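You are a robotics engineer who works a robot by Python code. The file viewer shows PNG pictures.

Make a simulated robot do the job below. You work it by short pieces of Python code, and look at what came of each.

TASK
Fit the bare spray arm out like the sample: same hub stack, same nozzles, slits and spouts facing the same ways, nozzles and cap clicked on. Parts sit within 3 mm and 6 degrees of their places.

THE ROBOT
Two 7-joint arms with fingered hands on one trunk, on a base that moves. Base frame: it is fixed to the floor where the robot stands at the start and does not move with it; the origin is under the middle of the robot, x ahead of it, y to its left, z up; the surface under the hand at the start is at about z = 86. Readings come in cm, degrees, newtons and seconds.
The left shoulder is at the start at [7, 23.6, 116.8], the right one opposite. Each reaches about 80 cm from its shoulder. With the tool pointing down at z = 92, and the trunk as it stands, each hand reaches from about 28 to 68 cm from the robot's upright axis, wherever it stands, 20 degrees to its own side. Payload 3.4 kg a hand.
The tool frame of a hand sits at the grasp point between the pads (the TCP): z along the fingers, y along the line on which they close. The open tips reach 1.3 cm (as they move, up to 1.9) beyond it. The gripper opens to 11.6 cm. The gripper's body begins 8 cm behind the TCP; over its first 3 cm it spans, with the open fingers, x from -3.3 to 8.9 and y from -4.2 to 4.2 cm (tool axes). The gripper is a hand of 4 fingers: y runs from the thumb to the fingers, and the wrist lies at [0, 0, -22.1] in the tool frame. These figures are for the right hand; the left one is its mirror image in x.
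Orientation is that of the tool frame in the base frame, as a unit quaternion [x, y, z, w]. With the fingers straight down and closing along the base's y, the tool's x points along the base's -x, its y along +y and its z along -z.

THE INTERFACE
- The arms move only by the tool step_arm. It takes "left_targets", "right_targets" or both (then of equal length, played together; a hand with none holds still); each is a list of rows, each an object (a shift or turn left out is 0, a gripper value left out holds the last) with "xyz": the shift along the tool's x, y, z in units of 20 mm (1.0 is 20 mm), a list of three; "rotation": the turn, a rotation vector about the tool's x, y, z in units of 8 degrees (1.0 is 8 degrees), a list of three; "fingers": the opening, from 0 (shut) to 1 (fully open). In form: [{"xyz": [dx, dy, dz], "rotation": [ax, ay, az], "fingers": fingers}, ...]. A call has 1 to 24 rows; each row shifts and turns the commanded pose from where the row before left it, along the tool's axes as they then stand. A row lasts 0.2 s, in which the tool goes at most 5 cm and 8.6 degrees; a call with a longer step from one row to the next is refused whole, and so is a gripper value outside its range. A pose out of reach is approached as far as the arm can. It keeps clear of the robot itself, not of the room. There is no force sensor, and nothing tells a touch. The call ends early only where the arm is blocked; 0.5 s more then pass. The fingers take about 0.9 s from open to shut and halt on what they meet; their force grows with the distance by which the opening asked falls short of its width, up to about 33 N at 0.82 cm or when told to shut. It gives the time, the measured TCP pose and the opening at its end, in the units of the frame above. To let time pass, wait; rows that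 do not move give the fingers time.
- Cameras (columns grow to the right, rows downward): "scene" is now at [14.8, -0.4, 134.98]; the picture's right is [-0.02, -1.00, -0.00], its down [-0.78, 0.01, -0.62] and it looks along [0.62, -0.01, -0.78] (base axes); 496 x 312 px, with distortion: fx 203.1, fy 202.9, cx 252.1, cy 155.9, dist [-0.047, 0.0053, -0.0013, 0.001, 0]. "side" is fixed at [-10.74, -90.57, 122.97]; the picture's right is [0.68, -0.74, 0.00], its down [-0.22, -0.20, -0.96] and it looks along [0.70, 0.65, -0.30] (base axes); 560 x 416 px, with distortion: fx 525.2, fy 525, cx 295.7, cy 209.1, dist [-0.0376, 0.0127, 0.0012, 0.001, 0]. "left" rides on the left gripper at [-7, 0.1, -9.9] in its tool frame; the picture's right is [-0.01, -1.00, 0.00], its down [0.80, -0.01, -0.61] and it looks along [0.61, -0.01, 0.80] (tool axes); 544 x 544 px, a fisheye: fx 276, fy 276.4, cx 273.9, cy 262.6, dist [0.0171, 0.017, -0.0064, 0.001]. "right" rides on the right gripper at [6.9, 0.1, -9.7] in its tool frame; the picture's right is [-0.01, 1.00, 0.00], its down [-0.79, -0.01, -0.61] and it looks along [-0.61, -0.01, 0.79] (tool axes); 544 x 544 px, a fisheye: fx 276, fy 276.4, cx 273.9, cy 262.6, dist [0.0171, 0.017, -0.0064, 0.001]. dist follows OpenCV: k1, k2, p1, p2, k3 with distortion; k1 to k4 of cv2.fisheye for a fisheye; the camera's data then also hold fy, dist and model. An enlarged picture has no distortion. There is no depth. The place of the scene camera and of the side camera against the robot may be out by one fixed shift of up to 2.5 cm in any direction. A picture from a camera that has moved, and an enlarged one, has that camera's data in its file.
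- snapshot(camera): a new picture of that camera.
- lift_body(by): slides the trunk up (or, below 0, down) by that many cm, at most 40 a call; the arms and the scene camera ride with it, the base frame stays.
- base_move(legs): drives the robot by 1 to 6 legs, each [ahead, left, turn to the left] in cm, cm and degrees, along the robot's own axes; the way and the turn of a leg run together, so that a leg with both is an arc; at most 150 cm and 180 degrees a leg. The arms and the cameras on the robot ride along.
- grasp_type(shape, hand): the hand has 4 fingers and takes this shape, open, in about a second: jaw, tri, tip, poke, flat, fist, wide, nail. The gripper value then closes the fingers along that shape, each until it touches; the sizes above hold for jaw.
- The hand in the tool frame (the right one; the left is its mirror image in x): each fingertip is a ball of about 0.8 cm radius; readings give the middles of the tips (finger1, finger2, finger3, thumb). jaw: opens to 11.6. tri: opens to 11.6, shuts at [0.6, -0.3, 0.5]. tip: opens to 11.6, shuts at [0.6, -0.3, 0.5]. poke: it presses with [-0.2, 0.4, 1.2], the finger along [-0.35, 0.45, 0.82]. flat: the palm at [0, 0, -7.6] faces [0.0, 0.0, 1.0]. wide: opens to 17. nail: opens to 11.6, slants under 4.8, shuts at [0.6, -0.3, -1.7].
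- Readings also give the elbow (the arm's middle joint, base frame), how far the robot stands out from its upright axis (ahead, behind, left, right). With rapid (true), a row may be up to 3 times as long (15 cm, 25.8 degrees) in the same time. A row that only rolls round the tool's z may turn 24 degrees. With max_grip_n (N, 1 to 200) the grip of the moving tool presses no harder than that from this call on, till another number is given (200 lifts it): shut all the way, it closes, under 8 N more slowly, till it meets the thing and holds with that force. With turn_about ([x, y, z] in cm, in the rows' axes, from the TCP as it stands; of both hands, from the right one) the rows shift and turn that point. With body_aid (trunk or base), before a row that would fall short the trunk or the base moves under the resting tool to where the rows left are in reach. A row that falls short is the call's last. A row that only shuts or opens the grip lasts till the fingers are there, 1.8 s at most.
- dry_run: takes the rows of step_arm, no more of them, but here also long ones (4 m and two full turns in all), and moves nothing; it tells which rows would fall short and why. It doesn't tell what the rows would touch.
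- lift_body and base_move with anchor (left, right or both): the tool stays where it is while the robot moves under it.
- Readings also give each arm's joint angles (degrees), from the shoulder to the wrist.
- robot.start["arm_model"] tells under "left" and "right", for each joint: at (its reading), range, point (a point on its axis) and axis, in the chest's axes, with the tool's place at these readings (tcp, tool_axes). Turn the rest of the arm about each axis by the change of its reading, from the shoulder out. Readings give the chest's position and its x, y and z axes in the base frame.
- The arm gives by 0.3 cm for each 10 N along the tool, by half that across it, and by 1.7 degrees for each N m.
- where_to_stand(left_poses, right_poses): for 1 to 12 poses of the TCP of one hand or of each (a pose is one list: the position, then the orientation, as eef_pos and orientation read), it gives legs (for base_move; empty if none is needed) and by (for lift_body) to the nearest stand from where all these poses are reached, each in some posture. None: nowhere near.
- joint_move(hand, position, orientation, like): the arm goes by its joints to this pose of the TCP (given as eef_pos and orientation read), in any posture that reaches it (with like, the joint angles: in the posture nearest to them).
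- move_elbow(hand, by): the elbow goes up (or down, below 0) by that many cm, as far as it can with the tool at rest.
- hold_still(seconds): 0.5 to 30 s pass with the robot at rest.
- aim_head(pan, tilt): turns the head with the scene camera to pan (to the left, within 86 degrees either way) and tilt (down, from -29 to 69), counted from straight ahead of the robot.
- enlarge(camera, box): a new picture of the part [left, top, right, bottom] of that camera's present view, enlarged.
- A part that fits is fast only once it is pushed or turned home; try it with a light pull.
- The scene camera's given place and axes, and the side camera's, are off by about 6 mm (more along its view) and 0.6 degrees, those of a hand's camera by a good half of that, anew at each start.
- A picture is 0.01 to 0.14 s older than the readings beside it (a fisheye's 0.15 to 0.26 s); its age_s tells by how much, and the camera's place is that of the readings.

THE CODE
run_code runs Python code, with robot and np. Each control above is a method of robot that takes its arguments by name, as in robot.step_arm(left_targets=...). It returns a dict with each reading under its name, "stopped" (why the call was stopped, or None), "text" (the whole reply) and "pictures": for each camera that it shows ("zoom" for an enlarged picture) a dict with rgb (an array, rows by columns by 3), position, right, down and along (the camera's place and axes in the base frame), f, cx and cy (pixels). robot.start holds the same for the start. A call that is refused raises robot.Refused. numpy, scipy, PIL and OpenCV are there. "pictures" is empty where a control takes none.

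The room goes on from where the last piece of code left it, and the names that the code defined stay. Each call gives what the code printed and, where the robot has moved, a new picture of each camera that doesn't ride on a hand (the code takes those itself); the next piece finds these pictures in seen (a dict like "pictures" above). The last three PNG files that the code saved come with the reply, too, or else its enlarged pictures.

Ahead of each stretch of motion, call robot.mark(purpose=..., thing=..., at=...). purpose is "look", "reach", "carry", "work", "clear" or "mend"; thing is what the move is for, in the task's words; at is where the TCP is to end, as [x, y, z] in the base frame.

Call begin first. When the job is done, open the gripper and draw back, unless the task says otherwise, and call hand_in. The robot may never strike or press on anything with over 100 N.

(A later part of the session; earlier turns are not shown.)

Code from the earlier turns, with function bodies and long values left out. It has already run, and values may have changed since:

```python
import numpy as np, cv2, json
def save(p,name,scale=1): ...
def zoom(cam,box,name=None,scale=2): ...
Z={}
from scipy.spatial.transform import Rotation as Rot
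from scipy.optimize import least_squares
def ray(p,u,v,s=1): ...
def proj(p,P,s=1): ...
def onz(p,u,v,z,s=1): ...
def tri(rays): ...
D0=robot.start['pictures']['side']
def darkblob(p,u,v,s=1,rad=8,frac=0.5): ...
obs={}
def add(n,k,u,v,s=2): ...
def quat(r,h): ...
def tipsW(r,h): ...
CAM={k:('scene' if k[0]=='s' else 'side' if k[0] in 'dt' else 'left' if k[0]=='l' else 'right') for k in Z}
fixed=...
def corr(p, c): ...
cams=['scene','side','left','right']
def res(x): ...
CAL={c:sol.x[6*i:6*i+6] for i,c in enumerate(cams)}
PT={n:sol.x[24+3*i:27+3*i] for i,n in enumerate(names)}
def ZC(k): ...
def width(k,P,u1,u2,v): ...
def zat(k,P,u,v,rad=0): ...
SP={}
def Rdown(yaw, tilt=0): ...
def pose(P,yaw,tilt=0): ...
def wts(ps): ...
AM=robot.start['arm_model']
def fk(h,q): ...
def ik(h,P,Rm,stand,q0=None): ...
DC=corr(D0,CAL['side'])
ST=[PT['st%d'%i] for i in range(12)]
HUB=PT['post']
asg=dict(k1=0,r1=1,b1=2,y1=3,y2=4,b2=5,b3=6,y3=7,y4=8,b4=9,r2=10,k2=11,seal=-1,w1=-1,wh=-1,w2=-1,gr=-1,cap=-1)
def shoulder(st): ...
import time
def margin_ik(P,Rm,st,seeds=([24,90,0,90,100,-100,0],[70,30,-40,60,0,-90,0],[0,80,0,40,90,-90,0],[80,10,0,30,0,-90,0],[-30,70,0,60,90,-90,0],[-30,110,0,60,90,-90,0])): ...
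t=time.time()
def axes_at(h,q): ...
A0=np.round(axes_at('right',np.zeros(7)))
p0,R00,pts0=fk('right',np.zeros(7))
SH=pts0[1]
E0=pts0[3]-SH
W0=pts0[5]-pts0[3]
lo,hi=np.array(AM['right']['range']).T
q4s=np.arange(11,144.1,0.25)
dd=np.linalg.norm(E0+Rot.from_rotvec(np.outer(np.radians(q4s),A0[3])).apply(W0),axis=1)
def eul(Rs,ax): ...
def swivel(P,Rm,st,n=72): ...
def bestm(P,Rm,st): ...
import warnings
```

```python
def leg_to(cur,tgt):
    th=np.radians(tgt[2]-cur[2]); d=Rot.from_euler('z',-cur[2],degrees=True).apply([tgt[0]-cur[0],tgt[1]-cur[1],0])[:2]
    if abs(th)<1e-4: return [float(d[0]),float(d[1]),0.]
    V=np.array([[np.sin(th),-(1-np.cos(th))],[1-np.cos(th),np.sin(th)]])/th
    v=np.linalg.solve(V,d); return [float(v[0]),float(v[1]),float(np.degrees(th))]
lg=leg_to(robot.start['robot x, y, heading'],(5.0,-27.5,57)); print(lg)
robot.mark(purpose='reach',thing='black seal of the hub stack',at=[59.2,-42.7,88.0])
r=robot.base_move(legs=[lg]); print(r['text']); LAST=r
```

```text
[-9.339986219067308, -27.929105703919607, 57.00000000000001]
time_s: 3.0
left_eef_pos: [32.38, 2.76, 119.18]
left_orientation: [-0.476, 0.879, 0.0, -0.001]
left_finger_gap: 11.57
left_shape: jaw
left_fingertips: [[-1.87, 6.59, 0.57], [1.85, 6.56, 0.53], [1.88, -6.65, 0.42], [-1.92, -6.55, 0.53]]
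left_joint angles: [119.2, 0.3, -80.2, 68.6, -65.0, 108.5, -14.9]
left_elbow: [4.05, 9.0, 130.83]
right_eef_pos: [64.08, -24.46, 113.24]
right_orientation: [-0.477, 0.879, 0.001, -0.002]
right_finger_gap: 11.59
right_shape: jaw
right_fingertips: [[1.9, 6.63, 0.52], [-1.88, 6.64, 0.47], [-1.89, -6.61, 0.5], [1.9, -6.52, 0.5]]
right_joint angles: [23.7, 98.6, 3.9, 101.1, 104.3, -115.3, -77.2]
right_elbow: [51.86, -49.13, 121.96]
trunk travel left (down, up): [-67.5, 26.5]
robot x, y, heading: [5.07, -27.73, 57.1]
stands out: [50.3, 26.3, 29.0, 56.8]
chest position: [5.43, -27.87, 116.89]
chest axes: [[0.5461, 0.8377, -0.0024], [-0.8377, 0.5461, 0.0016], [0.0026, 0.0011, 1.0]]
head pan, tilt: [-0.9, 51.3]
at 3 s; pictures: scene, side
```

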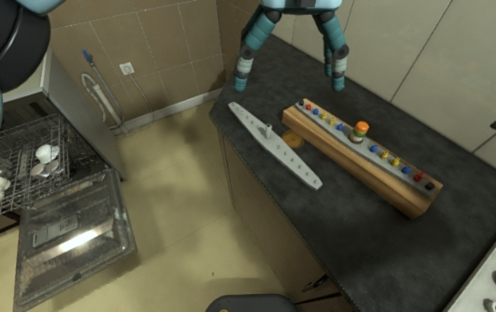

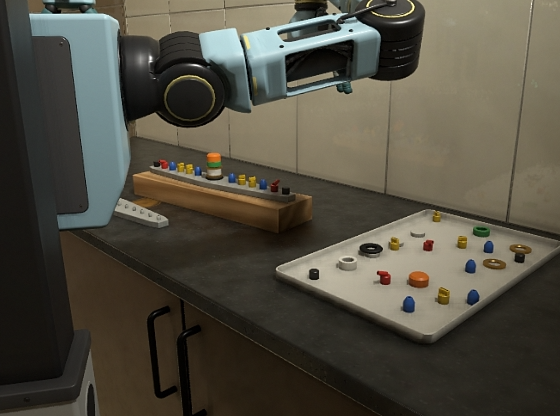

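```python
def snap(cam):
    return robot.snapshot(camera=cam)['pictures'][cam]
SIZE={'scene':(496,312),'side':(560,416),'left':(544,544),'right':(544,544)}
def zoom_at(cam,P,w=None,name=None,scale=2,base=None):
    b=base if base is not None else snap(cam)
    u,v=proj(corr(b,CAL[cam]),P)[0]; W,H=SIZE[cam]
    w=w or W/6; h=w*H/W
    u=np.clip(u,w/2,W-w/2); v=np.clip(v,h/2,H-h/2)
    p=zoom(cam,[int(round(u-w/2)),int(round(v-h/2)),int(round(u+w/2)),int(round(v+h/2))],name,scale); p['cam']=cam
    return p
R1=snap('right'); save(R1,'a.png',2)
Z['r2']=zoom_at('right',[60.7,-11,94],110,'b.png',base=R1); CAM['r2']='right'
Z['r3']=zoom_at('right',[58.8,11,94],90,'c.png',base=R1); CAM['r3']='right'
```

```text
at 3 s; pictures: a.png, b.png, c.png
```

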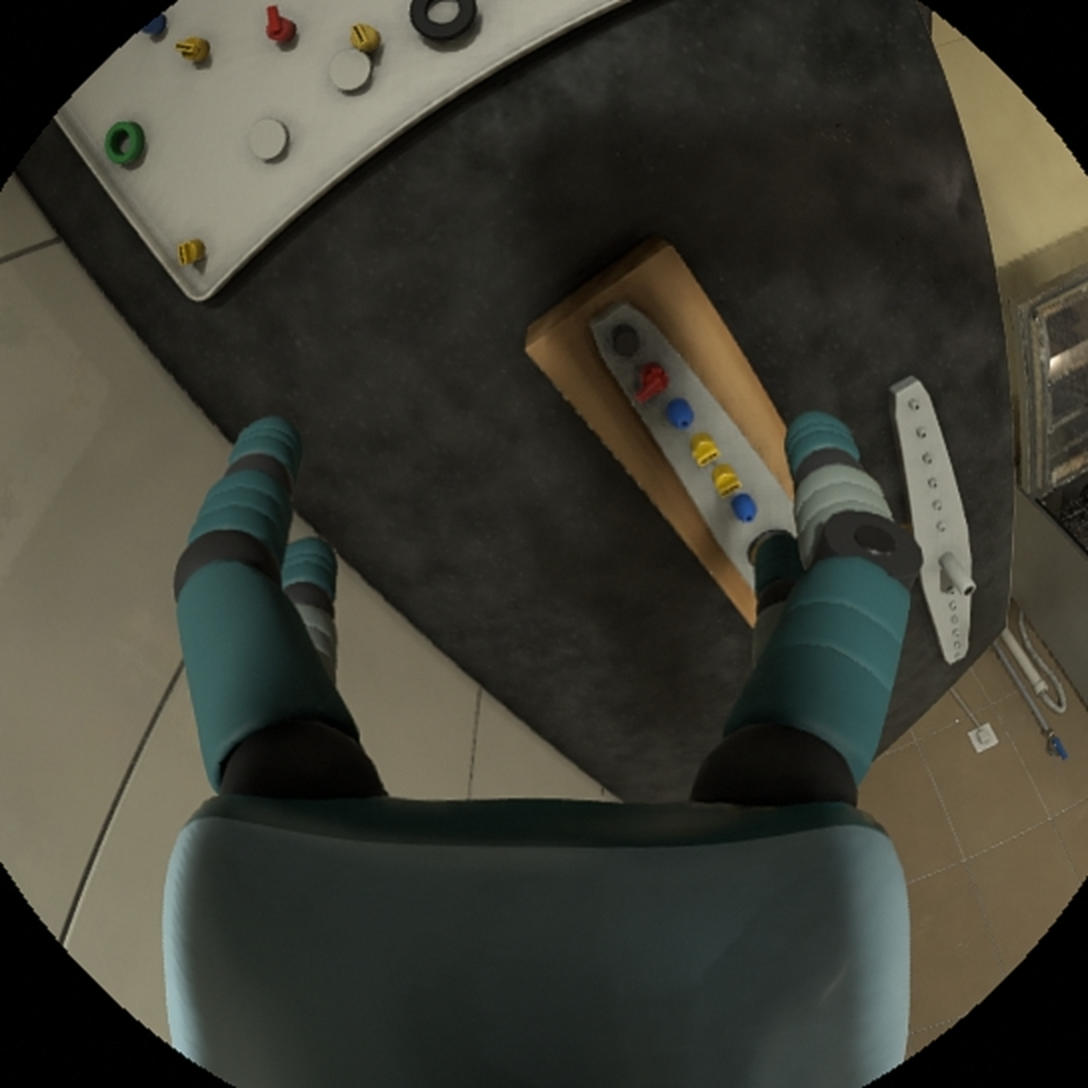

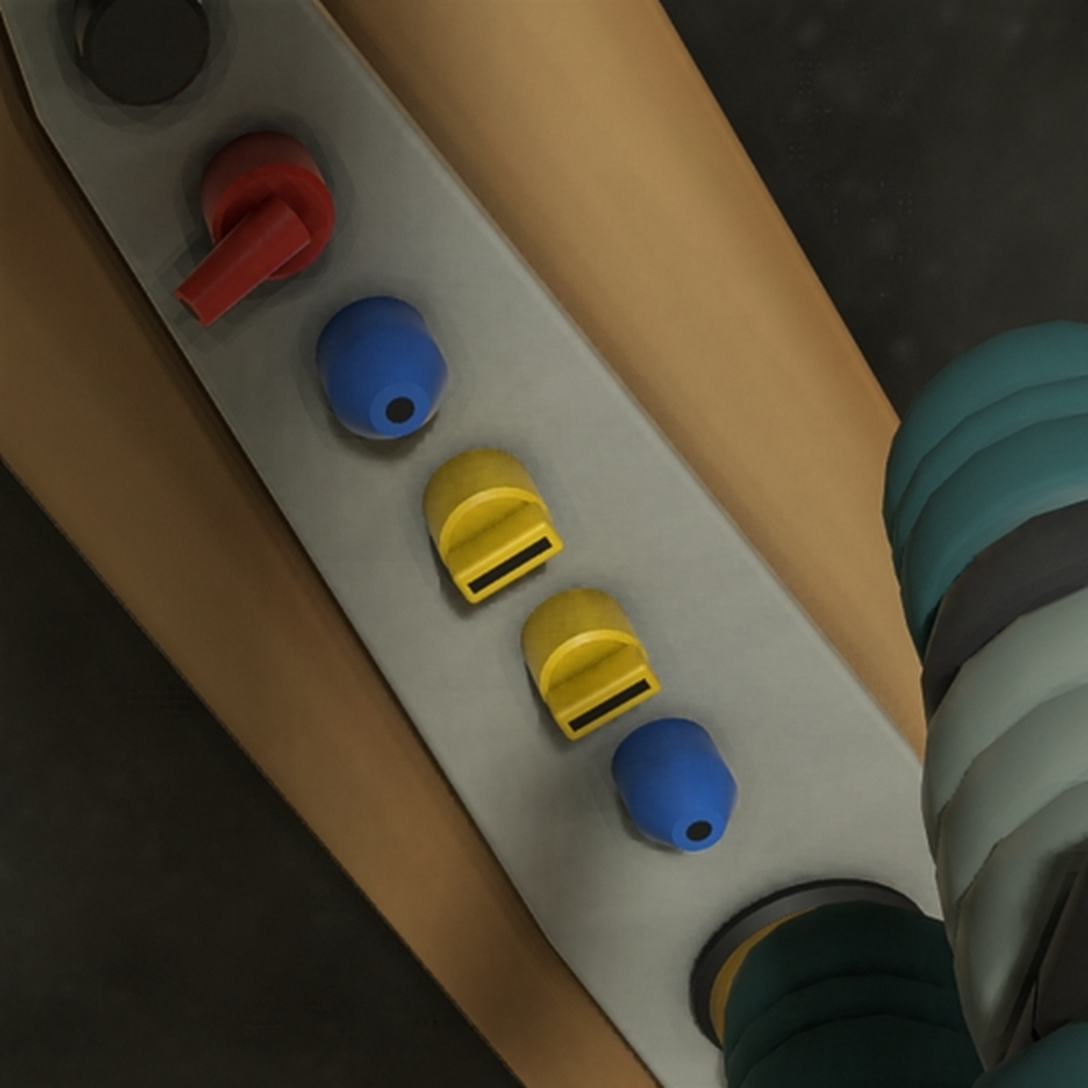

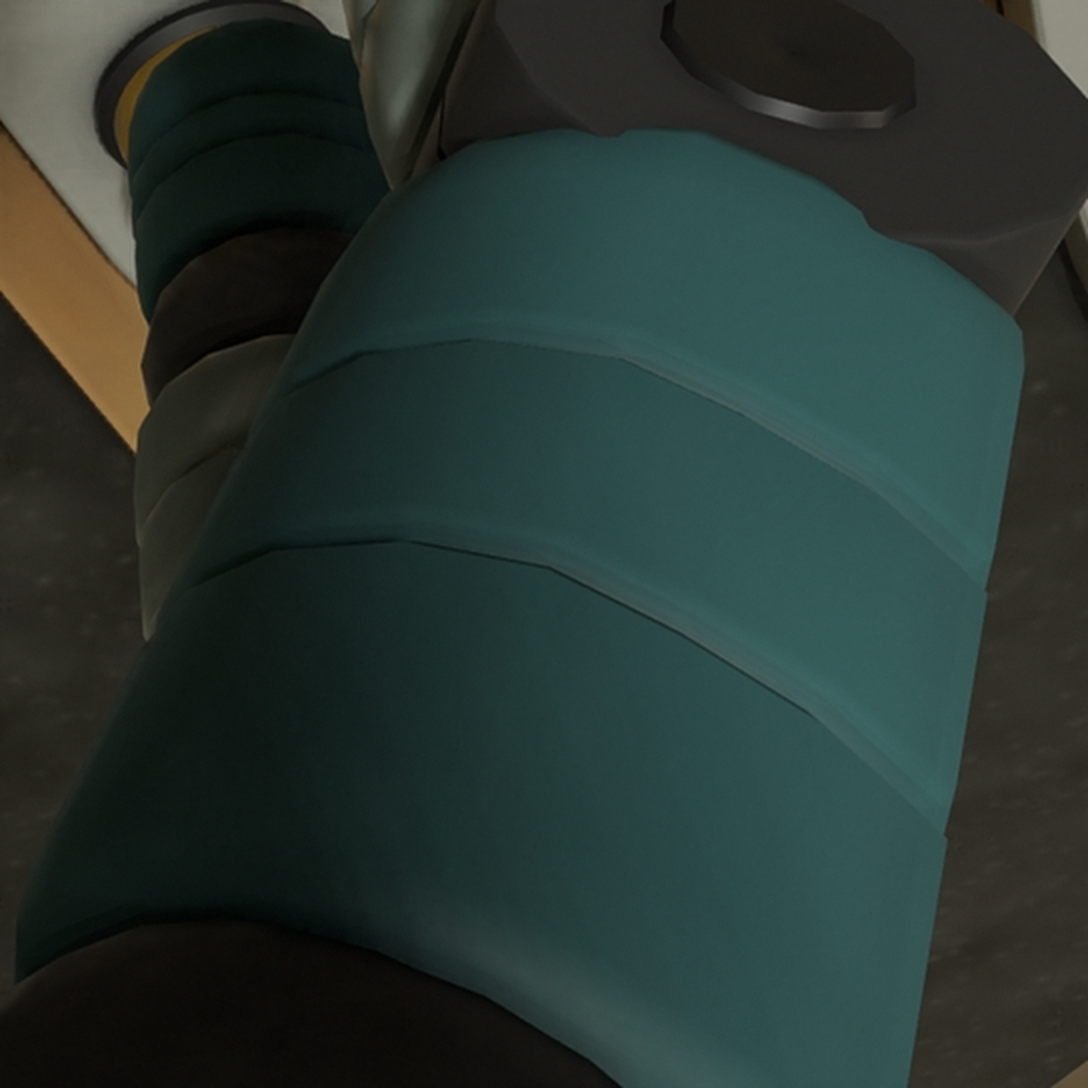

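```python
p=ZC('r2')
def ang(a,b): return np.degrees(np.arctan2((b-a)[1],(b-a)[0]))
b2_,b1_=onz(p,399,409,94.32,2),onz(p,699,830,94.32,2); print(b2_,b1_,'axis',ang(b2_,b1_),np.linalg.norm(b2_-b1_))
print('y',ang(onz(p,548,542,94.42,2),onz(p,470,588,94.42,2)),ang(onz(p,647,684,94.42,2),onz(p,572,727,94.42,2)))
print('red',ang(onz(p,266,213,93.62,2),onz(p,192,308,94.34,2)))
S1=snap('scene')
Z['s4']=zoom_at('scene',[58.8,11,94],name='a.png',base=S1); CAM['s4']='scene'
Z['s5']=zoom_at('scene',[42.7,28,88.5],name='b.png',base=S1); CAM['s5']='scene'
Z['s6']=zoom_at('scene',[43.2,6,88.5],w=100,name='c.png',base=S1); CAM['s6']='scene'
print(proj(ZC('s5'),ST[:6]+[HUB],2)); print(proj(ZC('s6'),ST[6:],2))
print(proj(ZC('s4'),[SP['bL1'],SP['bL2'],SP['rL']],2))
```

```text
[ 60.835 -14.274  94.32 ] [60.007 -5.298 94.32 ] axis 95.26753003896786 9.013227984181091
y 3.882343307550355 4.834631873900076
red 12.571580788597988
[[295.823 134.23 ]
 [349.419 184.584]
 [405.068 236.221]
 [463.118 290.561]
 [523.676 347.474]
 [587.205 406.684]
 [718.147 403.319]]
[[329.522 170.881]
 [394.917 232.134]
 [463.87  296.434]
 [536.501 364.187]
 [612.863 435.705]
 [693.914 511.355]]
[[386.323 237.226]
 [678.379 418.223]
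 [262.563 203.665]]
at 3 s; pictures: a.png, b.png, c.png
```

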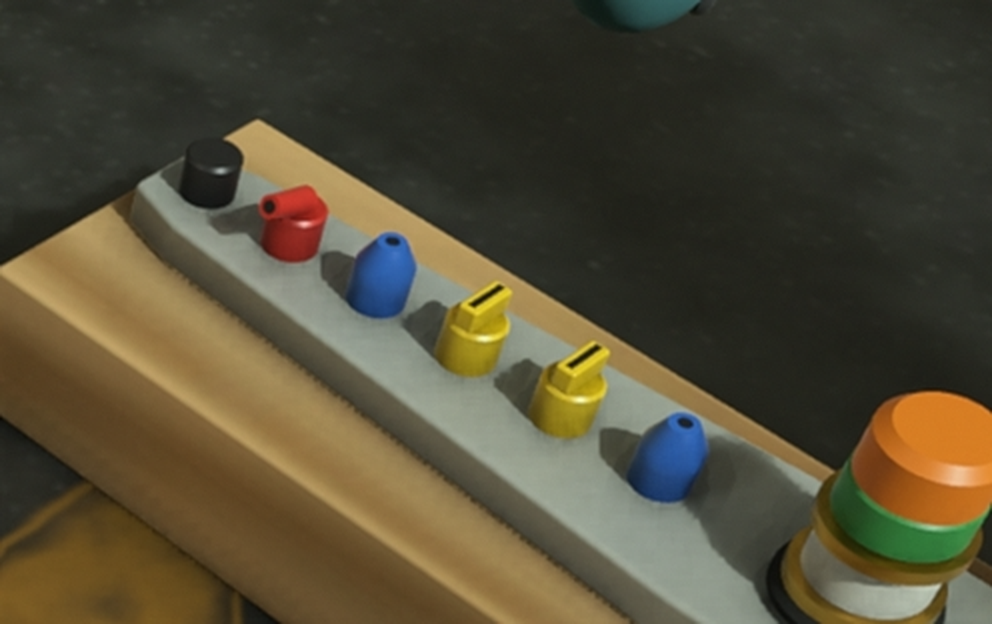

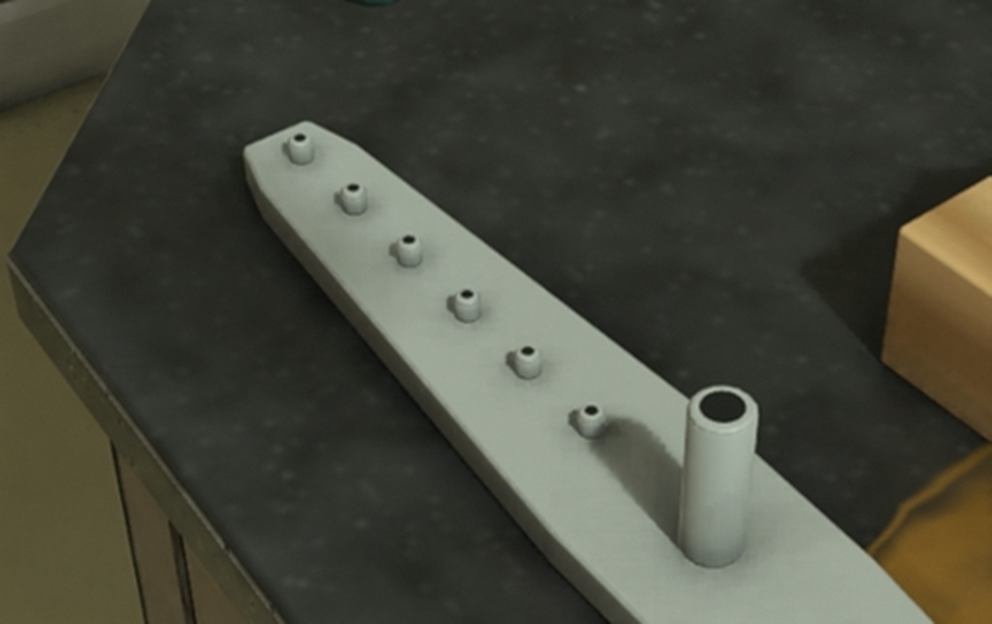

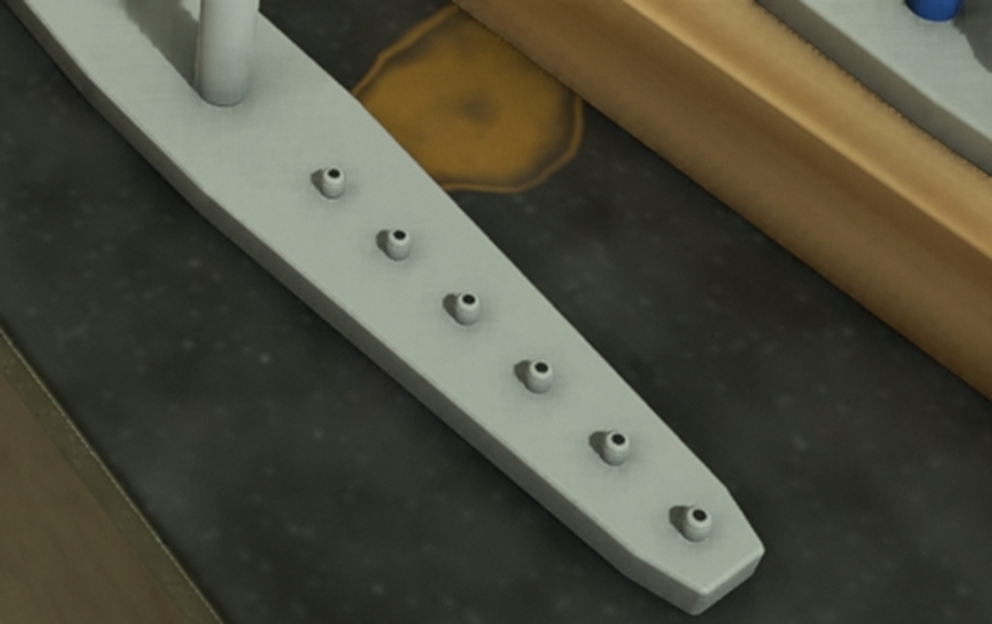

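```python
p=ZC('r2'); u_=(b2_-b1_)/np.linalg.norm(b2_-b1_); c=b2_+3*u_
print('red right',ang(c,onz(p,192,308,94.34,2)),np.linalg.norm(c-onz(p,192,308,94.34,2)))
p=ZC('s4'); a_,b_=onz(p,392,240,94.32,2),onz(p,684,422,94.32,2); print('axis',ang(b_,a_))
print('y',ang(onz(p,472,305,94.42,2),onz(p,502,286,94.42,2)),ang(onz(p,569,366,94.42,2),onz(p,598,346,94.42,2)),'red',ang(a_+(a_-b_)/3,onz(p,268,206,94.34,2)))
# ---------- motion helpers
from scipy.spatial.transform import Slerp
CMD={h:[np.array(LAST[h+'_eef_pos'],float),Rot.from_quat(LAST[h+'_orientation'])] for h in ('left','right')}
def rows_from(h,poses,fing=None):
    p,R=CMD[h]; rows=[]
    for i,(p2,R2) in enumerate(poses):
        row={'xyz':[float(x) for x in R.inv().apply(np.array(p2)-p)/2.0],'rotation':[float(x) for x in np.degrees((R.inv()*R2).as_rotvec())/8]}
        if fing is not None and fing[i] is not None: row['fingers']=float(fing[i])
        rows.append(row); p,R=np.array(p2,float),R2
    return rows
def path(h,wps,vmax=4.6,wmax=8.0,blend=4.0,n=None,vend=1.2,vstart=1.5,acc=1.2):
    # smooth path through waypoints [(pos,Rot)], corners rounded, eased at both ends
    P=[CMD[h][0]]+[np.array(w[0],float) for w in wps]; Rs=Rot.concatenate([CMD[h][1]]+[w[1] for w in wps])
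    N=len(P)-1; L=[np.linalg.norm(P[i+1]-P[i]) for i in range(N)]
    ts=np.linspace(0,N,400*N+1); X=np.stack([np.interp(ts,np.arange(N+1),np.array(P)[:,k]) for k in range(3)],1)
    for i in range(1,N):
        b=min(blend,L[i-1]*0.5,L[i]*0.5)
        if b<1e-6: continue
        t0,t1=i-b/L[i-1],i+b/L[i]; m=(ts>=t0)&(ts<=t1)
        s=np.where(ts[m]<i,0.5*(ts[m]-t0)/(i-t0),0.5+0.5*(ts[m]-i)/(t1-i))[:,None]
        A=P[i]+(P[i-1]-P[i])*b/L[i-1]; B=P[i]+(P[i+1]-P[i])*b/L[i]
        X[m]=(1-s)**2*A+2*s*(1-s)*P[i]+s*s*B
    RR=Slerp(np.arange(N+1),Rs)(ts)
    ds=np.linalg.norm(np.diff(X,axis=0),axis=1); da=np.degrees((RR[:-1].inv()*RR[1:]).magnitude())
    S=np.cumsum(ds)-ds/2; tot=ds.sum()
    v=np.minimum(vmax,np.minimum(np.sqrt(vstart**2+2*acc*S),np.sqrt(vend**2+2*acc*np.maximum(tot-S,0))))
    T=np.r_[0,np.cumsum(np.maximum(np.maximum(ds/v,da/wmax),1e-9))]
    n=n or max(1,int(np.ceil(T[-1]-1e-6)))
    tt=np.interp(np.linspace(0,T[-1],n+1)[1:],T,ts); tt[-1]=N
    sl=Slerp(np.arange(N+1),Rs)
    return [(np.array([np.interp(t,ts,X[:,k]) for k in range(3)]),sl(min(t,N))) for t in tt]
def yawtilt(R):
    x=R.apply([1,0,0]); z=R.apply([0,0,1]); return round(np.degrees(np.arctan2(-x[1],-x[0])),2),np.round(np.degrees(z[:2]),2)
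def status(r,h='right'):
    print('t',r['time_s'],'stopped',r['stopped'],'pos',r[h+'_eef_pos'],'err',np.round(np.array(r[h+'_eef_pos'])-CMD[h][0],2),'yaw,lean',yawtilt(quat(r,h)),'gap',r[h+'_finger_gap'],'q',r[h+'_joint angles'],'elbow',r[h+'_elbow'],'chest z',r['chest position'][2])
    print('  tips',r[h+'_fingertips'])
    ex=[l for l in r['text'].split('\n') if l.split(':')[0] not in r]
    if ex: print('  ',ex)
def run(poses=None,fing=None,lposes=None,quiet=False,**kw):
    global LAST
    n=len(poses if poses is not None else lposes)
    if fing is not None and not isinstance(fing,(list,tuple,np.ndarray)): fing=[fing]*n
    k=int(np.ceil(n/24)); cuts=[0]+[min(n,24*(i+1)) for i in range(k)]
    for a,b in zip(cuts[:-1],cuts[1:]):
        args=dict(kw)
        if poses is not None: args['right_targets']=rows_from('right',poses[a:b],None if fing is None else fing[a:b])
        if lposes is not None: args['left_targets']=rows_from('left',lposes[a:b])
        r=robot.step_arm(**args); LAST=r
        if poses is not None: CMD['right']=[np.array(poses[b-1][0],float),poses[b-1][1]]
        if lposes is not None: CMD['left']=[np.array(lposes[b-1][0],float),lposes[b-1][1]]
        if r['stopped']: print('STOPPED',r['text']); break
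    if not quiet: status(r,'right' if poses is not None else 'left')
    return r
def dry(poses=None,lposes=None):
    args={}
    if poses is not None:
        st=int(np.ceil(len(poses)/24)); pp=poses[::-1][::st][::-1]; args['right_targets']=rows_from('right',pp)
    if lposes is not None:
        st=int(np.ceil(len(lposes)/24)); args['left_targets']=rows_from('left',lposes[::-1][::st][::-1])
    r=robot.dry_run(**args); print(r['text']); return r
pp=path('right',[([61,-38,103],Rdown(15)),([59.2,-42.7,94],Rdown(0))]); print(len(pp))
lp=path('left',[([8,8,117],Rdown(75))],n=len(pp))
dry(pp,lp)
for n in ['w1','wh','w2','gr','cap','y4','k2']:
    print(n); dry(pp[3::4]+[(np.array([*PT[n][:2],94]),Rdown(0)),(np.array([*PT[n][:2],87]),Rdown(0)),(np.array([*PT[n][:2],97]),Rdown(0)),(np.array([52,-25,98]),Rdown(45)),(np.array([43,18.4,96]),Rdown(90)),(np.array([43,18.4,88]),Rdown(90))])
```

```text
red right 6.166491446747076 1.3751272492201194
axis 95.00266812724912
y 4.287175013328958 5.123949734333651 red -174.5276909210113
9
every row is in reach
left fingertips at the last pose, as now bent (base frame): [[2.0, 11.5, 116.6], [1.0, 7.8, 116.5], [13.8, 4.4, 116.6], [14.7, 8.1, 116.6]]
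right fingertips at the last pose, as now bent (base frame): [[57.3, -36.3, 93.5], [61.1, -36.3, 93.5], [61.0, -49.5, 93.6], [57.2, -49.5, 93.5]]
w1
every row is in reach
right fingertips at the last pose, as now bent (base frame): [[36.4, 16.4, 87.5], [36.4, 20.2, 87.5], [49.6, 20.1, 87.5], [49.6, 16.3, 87.5]]
wh
right hand would fall short: row 3, 4, 5, 6 (row 3: joint 2 at its end (1 is at the shoulder); short by 3.3 cm and 1.0 degrees; another posture of the arm reaches the last pose; with body_aid the robot looks for a place from which the rows are in reach)
right fingertips at the last pose, as now bent (base frame): [[36.4, 16.4, 87.5], [36.4, 20.2, 87.5], [49.6, 20.1, 87.5], [49.6, 16.3, 87.5]]
w2
every row is in reach
right fingertips at the last pose, as now bent (base frame): [[36.4, 16.4, 87.5], [36.4, 20.2, 87.5], [49.6, 20.1, 87.5], [49.6, 16.3, 87.5]]
gr
every row is in reach
right fingertips at the last pose, as now bent (base frame): [[36.4, 16.4, 87.5], [36.4, 20.2, 87.5], [49.6, 20.2, 87.5], [49.6, 16.4, 87.5]]
cap
right hand would fall short: row 3, 4, 5, 6 (row 3: joint 2 at its end (1 is at the shoulder); short by 9.2 cm and 2.0 degrees; another posture of the arm reaches the last pose; with body_aid the robot looks for a place from which the rows are in reach)
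right fingertips at the last pose, as now bent (base frame): [[36.4, 16.4, 87.5], [36.4, 20.2, 87.5], [49.6, 20.2, 87.5], [49.6, 16.4, 87.5]]
y4
every row is in reach
right fingertips at the last pose, as now bent (base frame): [[36.4, 16.4, 87.5], [36.4, 20.2, 87.5], [49.6, 20.2, 87.5], [49.6, 16.4, 87.5]]
k2
every row is in reach
right fingertips at the last pose, as now bent (base frame): [[36.4, 16.4, 87.5], [36.4, 20.2, 87.5], [49.6, 20.2, 87.5], [49.6, 16.4, 87.5]]
at 3 s; pictures: scene, side
```

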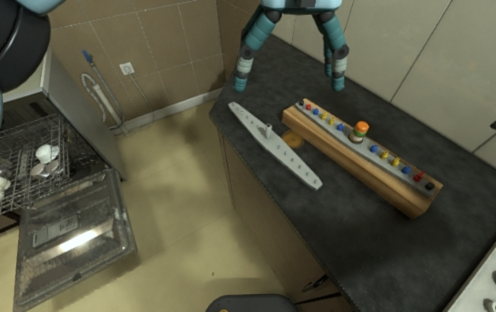

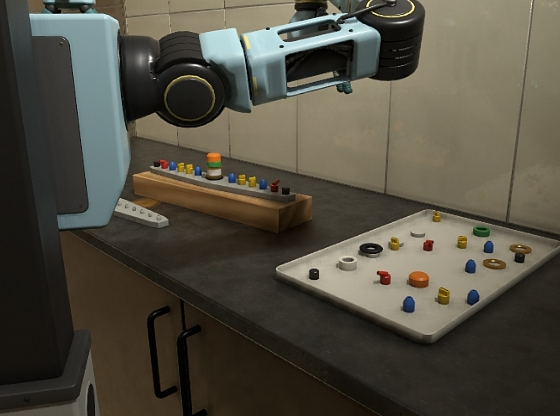

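```python
robot.mark(purpose='reach',thing='black seal of the hub stack',at=[59.2,-42.7,88.0])
r=robot.grasp_type(shape='tri',hand='right'); status(r)
pp=path('right',[([61,-38,103],Rdown(15)),([58.8,-42.5,93],Rdown(0))])
lp=path('left',[([8,8,117],Rdown(62))],n=len(pp))
r=run(pp,0.52,lp)
R2=snap('right'); save(R2,'a.png',2)
```

```text
t 3.9 stopped None pos [64.11, -24.68, 113.18] err [ 0.03 -0.22 -0.06] yaw,lean (np.float64(56.97), array([-0.16,  0.05])) gap 11.59 q [23.9, 98.5, 3.8, 101.0, 104.2, -115.4, -77.3] elbow [51.86, -49.13, 121.96] chest z 116.89
  tips [[1.9, 6.63, 0.52], [-1.88, 6.64, 0.47], [-1.89, -6.61, 0.5], [1.9, -6.52, 0.5]]
t 7.1 stopped None pos [58.77, -42.76, 93.0] err [-0.03 -0.26  0.  ] yaw,lean (np.float64(-0.11), array([ 0.11, -0.11])) gap 5.95 q [58.3, 140.5, -82.5, 127.1, 101.9, -65.0, -47.4] elbow [36.2, -59.71, 127.41] chest z 116.89
  tips [[1.87, 3.77, 0.35], [-1.95, 3.84, 0.39], [-1.92, -3.79, 0.3], [1.93, -3.79, 0.45]]
at 7 s; pictures: scene, side, a.png
```

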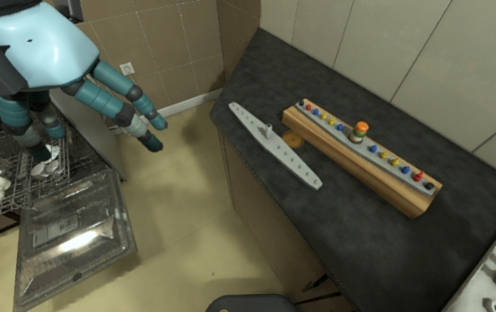

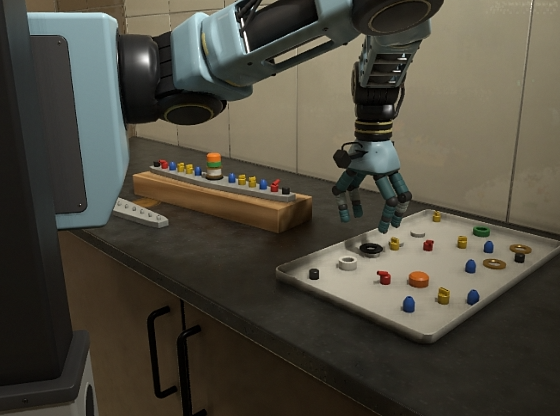

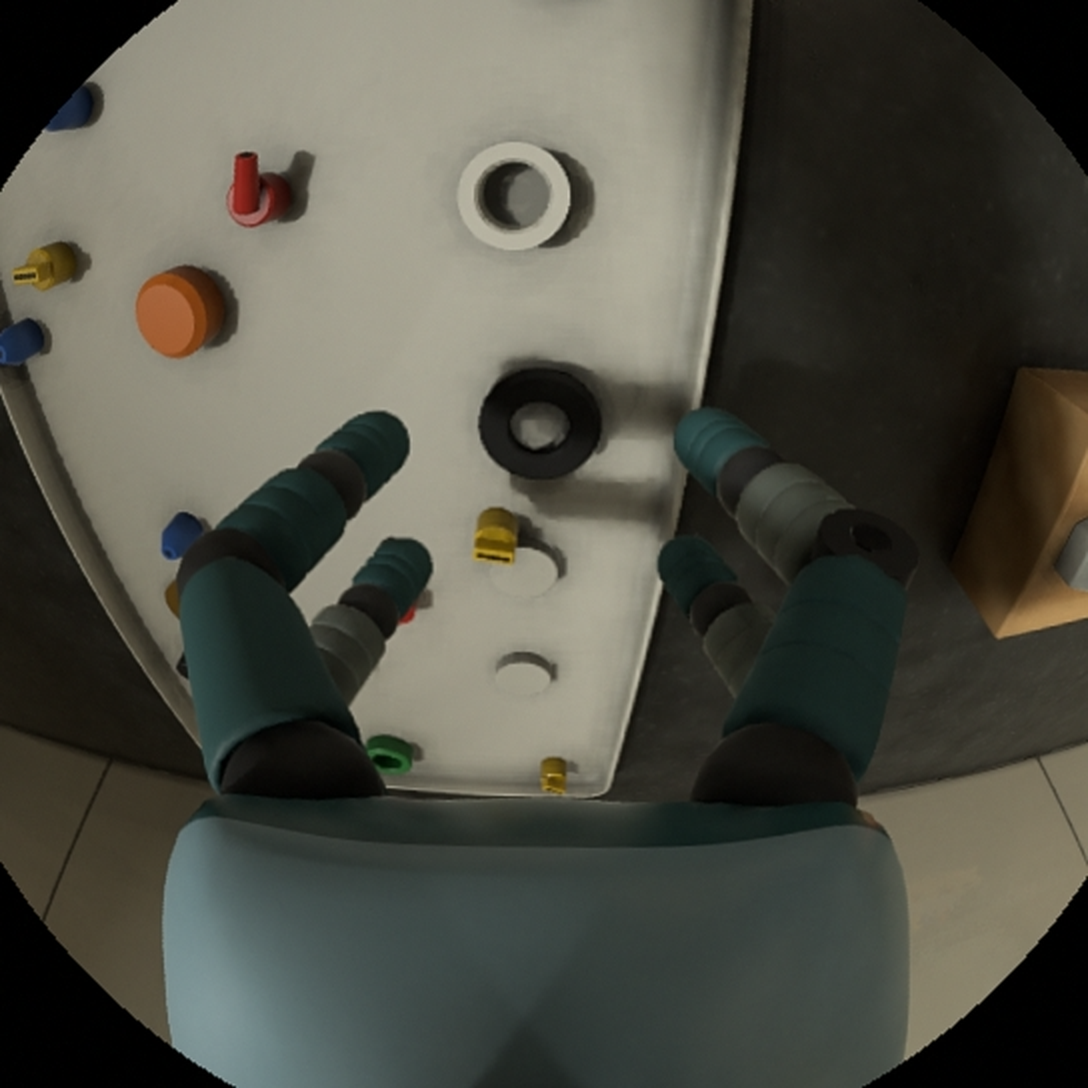

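```python
CMD['right'][0]=CMD['right'][0]+[0,-0.24,0]
RC2=corr(R2,CAL['right'])
for n in ['seal','wh','cap','r1','y1','y2','y4','gr']: print(n,proj(RC2,PT[n],2)[0],proj(R2,PT[n],2)[0])
print(proj(RC2,tipsW(LAST,'right'),2)); print(proj(R2,tipsW(LAST,'right'),2))
Z['r4']=zoom('right',[160,180,390,320],'a.png'); CAM['r4']='right'
Z['r5']=zoom('right',[60,60,300,200],'b.png'); CAM['r5']='right'
Z['d4']=zoom('side',[325,170,425,265],'c.png'); CAM['d4']='side'
print(proj(ZC('d4'),tipsW(LAST,'right'),2)); print(proj(ZC('r4'),tipsW(LAST,'right'),2))
```

```text
seal [544.198 430.015] [548.55  417.243]
wh [518.087 197.99 ] [521.493 170.277]
cap [168.848 319.123] [155.199 302.439]
r1 [250.818 154.554] [239.804 126.883]
y1 [ 26.068 275.424] [  9.726 259.448]
y2 [497.557 557.927] [499.075 552.766]
y4 [556.108 790.985] [559.031 793.572]
gr [389.889 763.05 ] [388.207 764.695]
[[706.956 440.93 ]
 [686.518 567.02 ]
 [400.774 570.322]
 [375.452 439.419]]
[[725.308 425.162]
 [701.046 561.72 ]
 [395.573 565.106]
 [367.504 423.224]]
[[306.134 416.469]
 [420.928 373.349]
 [744.09  451.628]
 [628.249 509.14 ]]
[[894.411 415.906]
 [844.74  697.377]
 [210.198 704.997]
 [148.255 411.482]]
at 7 s; pictures: a.png, b.png, c.png
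```

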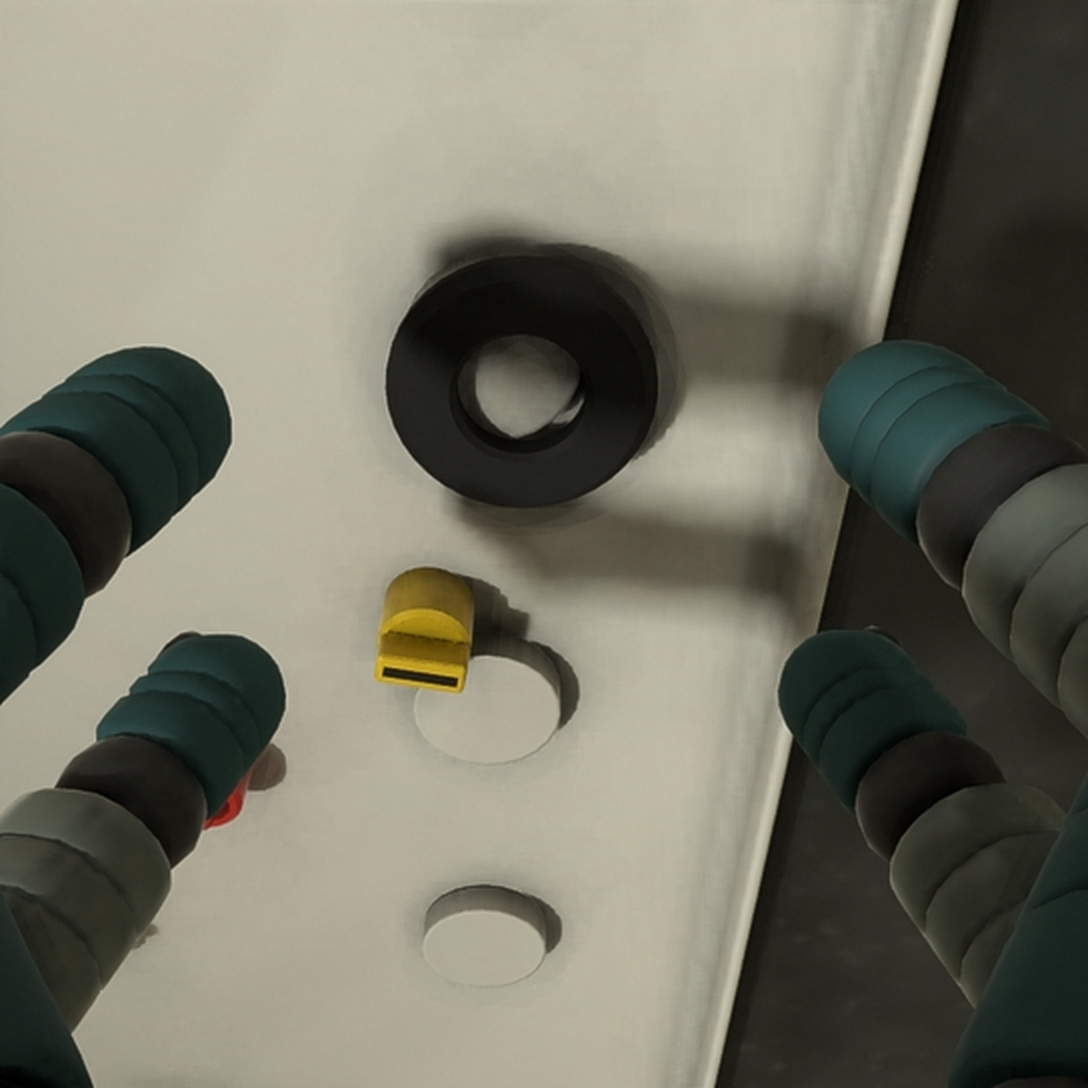

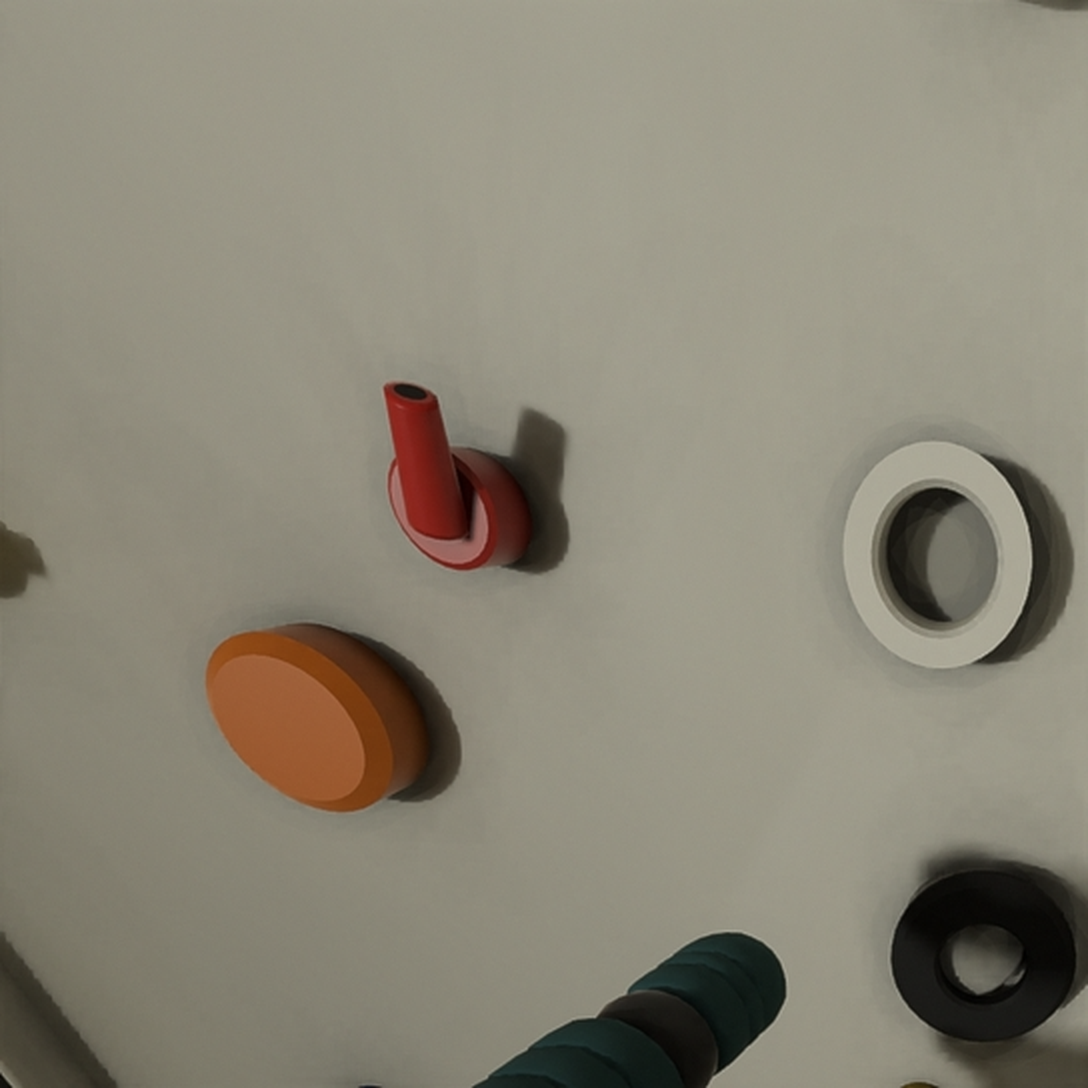

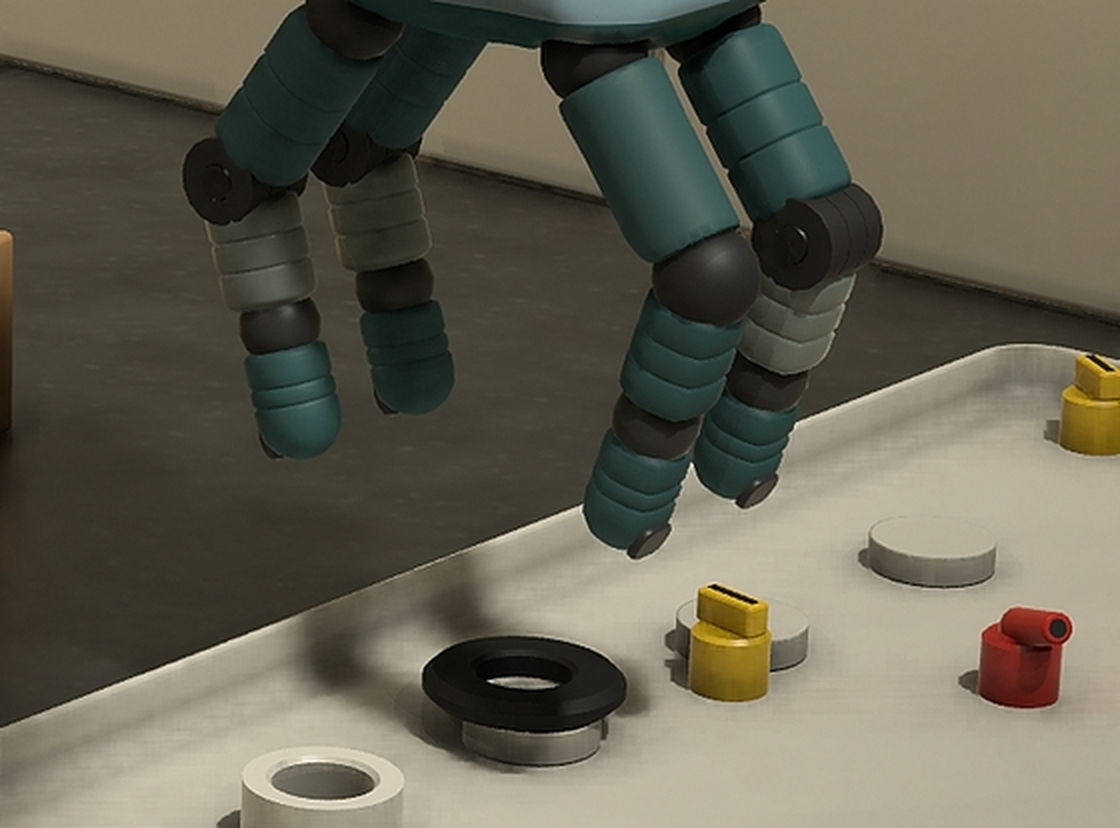

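```python
STN={k:0 for k in Z}
for k in ['r2','r3','s4','s5','s6']: STN[k]=1
for k in ['r4','r5','d4']: STN[k]=2
def adddot(n,k,u,v,rad=6):
    uu,vv,a=darkblob(Z[k],u,v,2,rad=rad); obs.setdefault(n,[]).append((k,uu,vv))
for i,(u,v) in enumerate([(300,137),(353,187),(409,239),(467,294),(527,351),(591,410)]): adddot('st%d'%i,'s5',u,v,5)
adddot('post','s5',722,406,18)
for i,(u,v) in enumerate([(333,175),(399,235),(468,299),(541,367),(617,439),(699,515)]): adddot('st%d'%(i+6),'s6',u,v,5)
for n,lst in dict(bR1=[('s3',204,277),('d2',261,343),('r2',699,830)],bR2=[('s3',561,249),('d2',639,417),('r2',399,409)],bL1=[('s1',375,293),('d1',389,381),('s4',392,240)],bL2=[('s1',747,264),('d1',697,442),('s4',684,422)]).items():
    for k,u,v in lst: add(n,k,u,v)
    PT[n]=SP[n]
add('y2','r4',420,678); add('seal','r4',521,392); add('r1','r5',410,392); add('cap','r5',289,725); add('wh','r5',937,557)
add('y2','d4',732,593); add('r2','d4',1058,628)
TIPOBS=[('r4',[1.9,3.8,0.37],900,420),('r4',[-1.9,3.8,0.37],845,695),('r4',[-1.9,-3.8,0.37],219,700),('r4',[1.9,-3.8,0.37],151,428)]
TOOL={0:(np.array(robot.start['right_eef_pos']),quat(robot.start,'right')),2:(np.array(LAST['right_eef_pos']),quat(LAST,'right'))}
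def bundle():
    global CAL,PT,STC
    names=list(obs); sts=sorted({(CAM[k],STN[k]) for n in names for k,_,_ in obs[n] if CAM[k]!='side'})
    ks=sorted({k for n in names for k,_,_ in obs[n]}|{f[0] for f in fixed}|{f[0] for f in TIPOBS})
    byk={k:[(i,u,v,0.5 if (n.startswith('st') or n[0] in 'by' or n=='post') else 1.5) for i,n in enumerate(names) for kk,u,v in obs[n] if kk==k] for k in ks}
    byk={k:np.array(v) for k,v in byk.items() if v}
    no=24+6*len(sts)
    def res(x):
        C={c:x[6*i:6*i+6] for i,c in enumerate(cams)}; S={s:x[24+6*i:30+6*i] for i,s in enumerate(sts)}
        P=x[no:].reshape(-1,3); r=[]
        ZZ={k:corr(Z[k],C[CAM[k]]+S.get((CAM[k],STN[k]),0)) for k in ks}
        for k,a in byk.items(): r.append(((proj(ZZ[k],P[a[:,0].astype(int)])-a[:,1:3])/a[:,3:4]).ravel())
        for k,T,u,v in fixed: r.append((proj(ZZ[k],T,2)[0]-[u,v])/8)
        for k,T,u,v in TIPOBS:
            p,R=TOOL[STN[k]]; r.append((proj(corr(Z[k],C[CAM[k]]),p+R.apply(T),2)[0]-[u,v])/4)
        for c in cams: r+= [C[c][:3]/(2 if c in('scene','side') else np.array([.3,.3,.8])),C[c][3:]/(0.6 if c in('scene','side') else 0.35)]
        for s in sts: r+=[S[s][:3]/0.08,S[s][3:]/0.15]
        for g in [['st%d'%i for i in range(12)],['b1','b2','b3','b4'],['y1','y2','y3','y4'],['k1','k2'],['w1','w2'],['bR1','bR2','bL1','bL2']]:
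            z=P[[names.index(n) for n in g],2]; r.append((z-z.mean())/0.02)
        return np.concatenate(r)
    x0=np.r_[np.concatenate([CAL[c] for c in cams]),np.zeros(6*len(sts)),np.concatenate([PT[n] for n in names])]
    sol=least_squares(res,x0,loss='soft_l1',max_nfev=25)
    CAL={c:sol.x[6*i:6*i+6] for i,c in enumerate(cams)}; STC={s:sol.x[24+6*i:30+6*i] for i,s in enumerate(sts)}
    PT={n:sol.x[no+3*i:no+3+3*i] for i,n in enumerate(names)}
    print(CAL,STC,np.sqrt(np.mean(sol.fun**2)))
bundle()
for n in PT: print(n,PT[n],end='; ')
p,R=TOOL[2]; print([proj(ZC('r4'),p+R.apply(T),2)[0]-[u,v] for k,T,u,v in TIPOBS])
print('seal seen at',onz(ZC('r4'),521,392,PT['seal'][2],2))
```

```text
{'scene': array([ 0.505,  0.545,  0.732, -0.082,  0.127,  0.376]), 'side': array([ 0.026,  2.109,  0.687, -0.231, -0.365,  0.043]), 'left': array([ 0.121, -0.135,  0.312,  0.169,  0.088,  0.358]), 'right': array([ 0.086, -0.195, -1.046,  0.233, -0.04 ,  0.065])} {('left', 0): array([ 0.008, -0.009,  0.003,  0.029,  0.016,  0.048]), ('right', 0): array([ 0.005, -0.006, -0.021,  0.044,  0.025,  0.048]), ('right', 1): array([-0.053,  0.005,  0.01 , -0.015, -0.082, -0.041]), ('right', 2): array([ 0.025, -0.017,  0.052,  0.041,  0.032, -0.016]), ('scene', 0): array([ 0.033,  0.002, -0.019, -0.011,  0.037,  0.001]), ('scene', 1): array([-0.032, -0.002,  0.02 ,  0.006, -0.028,  0.019])} 0.3963865383786511
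st0 [42.475 38.603 88.112]; st1 [42.548 35.596 88.108]; st2 [42.63  32.607 88.112]; st3 [42.703 29.611 88.11 ]; st4 [42.773 26.612 88.109]; st5 [42.853 23.615 88.111]; st6 [43.119 12.823 88.109]; st7 [43.19   9.82  88.111]; st8 [43.272  6.821 88.109]; st9 [43.349  3.82  88.11 ]; st10 [43.422  0.824 88.112]; st11 [43.5   -2.178 88.113]; post [42.997 18.23  92.298]; b1 [ 46.082 -58.299  88.4  ]; b2 [ 53.837 -63.81   88.408]; b3 [ 63.729 -58.758  88.406]; b4 [ 73.664 -57.359  88.411]; y1 [ 51.347 -60.634  88.495]; y2 [ 63.793 -44.612  88.488]; y3 [ 72.536 -52.984  88.494]; y4 [ 82.48  -42.536  88.496]; k1 [ 45.211 -42.133  87.73 ]; k2 [ 73.011 -62.924  87.722]; cap [ 54.19  -55.018  87.924]; wh [ 51.86  -43.473  87.863]; seal [ 59.024 -42.879  87.769]; w1 [ 68.666 -60.574  86.88 ]; w2 [ 78.124 -61.213  86.881]; gr [ 81.061 -52.675  87.635]; r1 [ 49.829 -50.651  88.387]; r2 [ 66.734 -50.234  88.368]; bR1 [60.187 -5.463 94.337]; bR2 [ 60.996 -14.426  94.342]; bL1 [58.474 14.251 94.347]; bL2 [59.284  5.288 94.339]; [array([ 0.021, -1.911]), array([0.467, 3.889]), array([-2.253,  3.483]), array([ 1.982, -3.638])]
seal seen at [ 59.026 -42.911  87.769]
at 7 s; pictures: none, as the robot has not moved
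```

```python
def fv(gap): return float(np.clip(gap/11.55,0,1))
pp=path('right',[([59.03,-42.9,91],Rdown(0)),([59.03,-42.9,87.97],Rdown(0))],vmax=1.6,vend=0.5,vstart=1.0,acc=0.4)
r=run(pp,fv(4.6))
r=run([tuple(CMD['right'])],0.0,max_grip_n=7)
Z['r6']=zoom('right',[190,170,360,340],'a.png')
Z['d5']=zoom('side',[325,200,418,269],'b.png')
```

```text
t 8.6 stopped None pos [58.98, -42.79, 88.05] err [-0.05  0.11  0.08] yaw,lean (np.float64(-0.11), array([ 0.11, -0.11])) gap 4.55 q [58.0, 135.3, -90.7, 125.1, 95.7, -57.9, -44.9] elbow [38.22, -58.87, 126.14] chest z 116.86
  tips [[1.89, 3.09, 0.51], [-1.92, 3.11, 0.5], [-1.98, -3.05, 0.49], [1.88, -3.04, 0.48]]
t 10.3 stopped None pos [58.97, -42.78, 88.04] err [-0.06  0.12  0.07] yaw,lean (np.float64(-0.11), array([ 0.11, -0.11])) gap 1.82 q [58.1, 135.3, -90.7, 125.1, 95.6, -57.9, -44.9] elbow [38.22, -58.87, 126.14] chest z 116.86
  tips [[1.88, 1.69, 0.3], [-1.91, 1.64, 0.37], [-1.92, -1.7, 0.41], [1.92, -1.61, 0.41]]
at 10 s; pictures: scene, side, a.png, b.png
```

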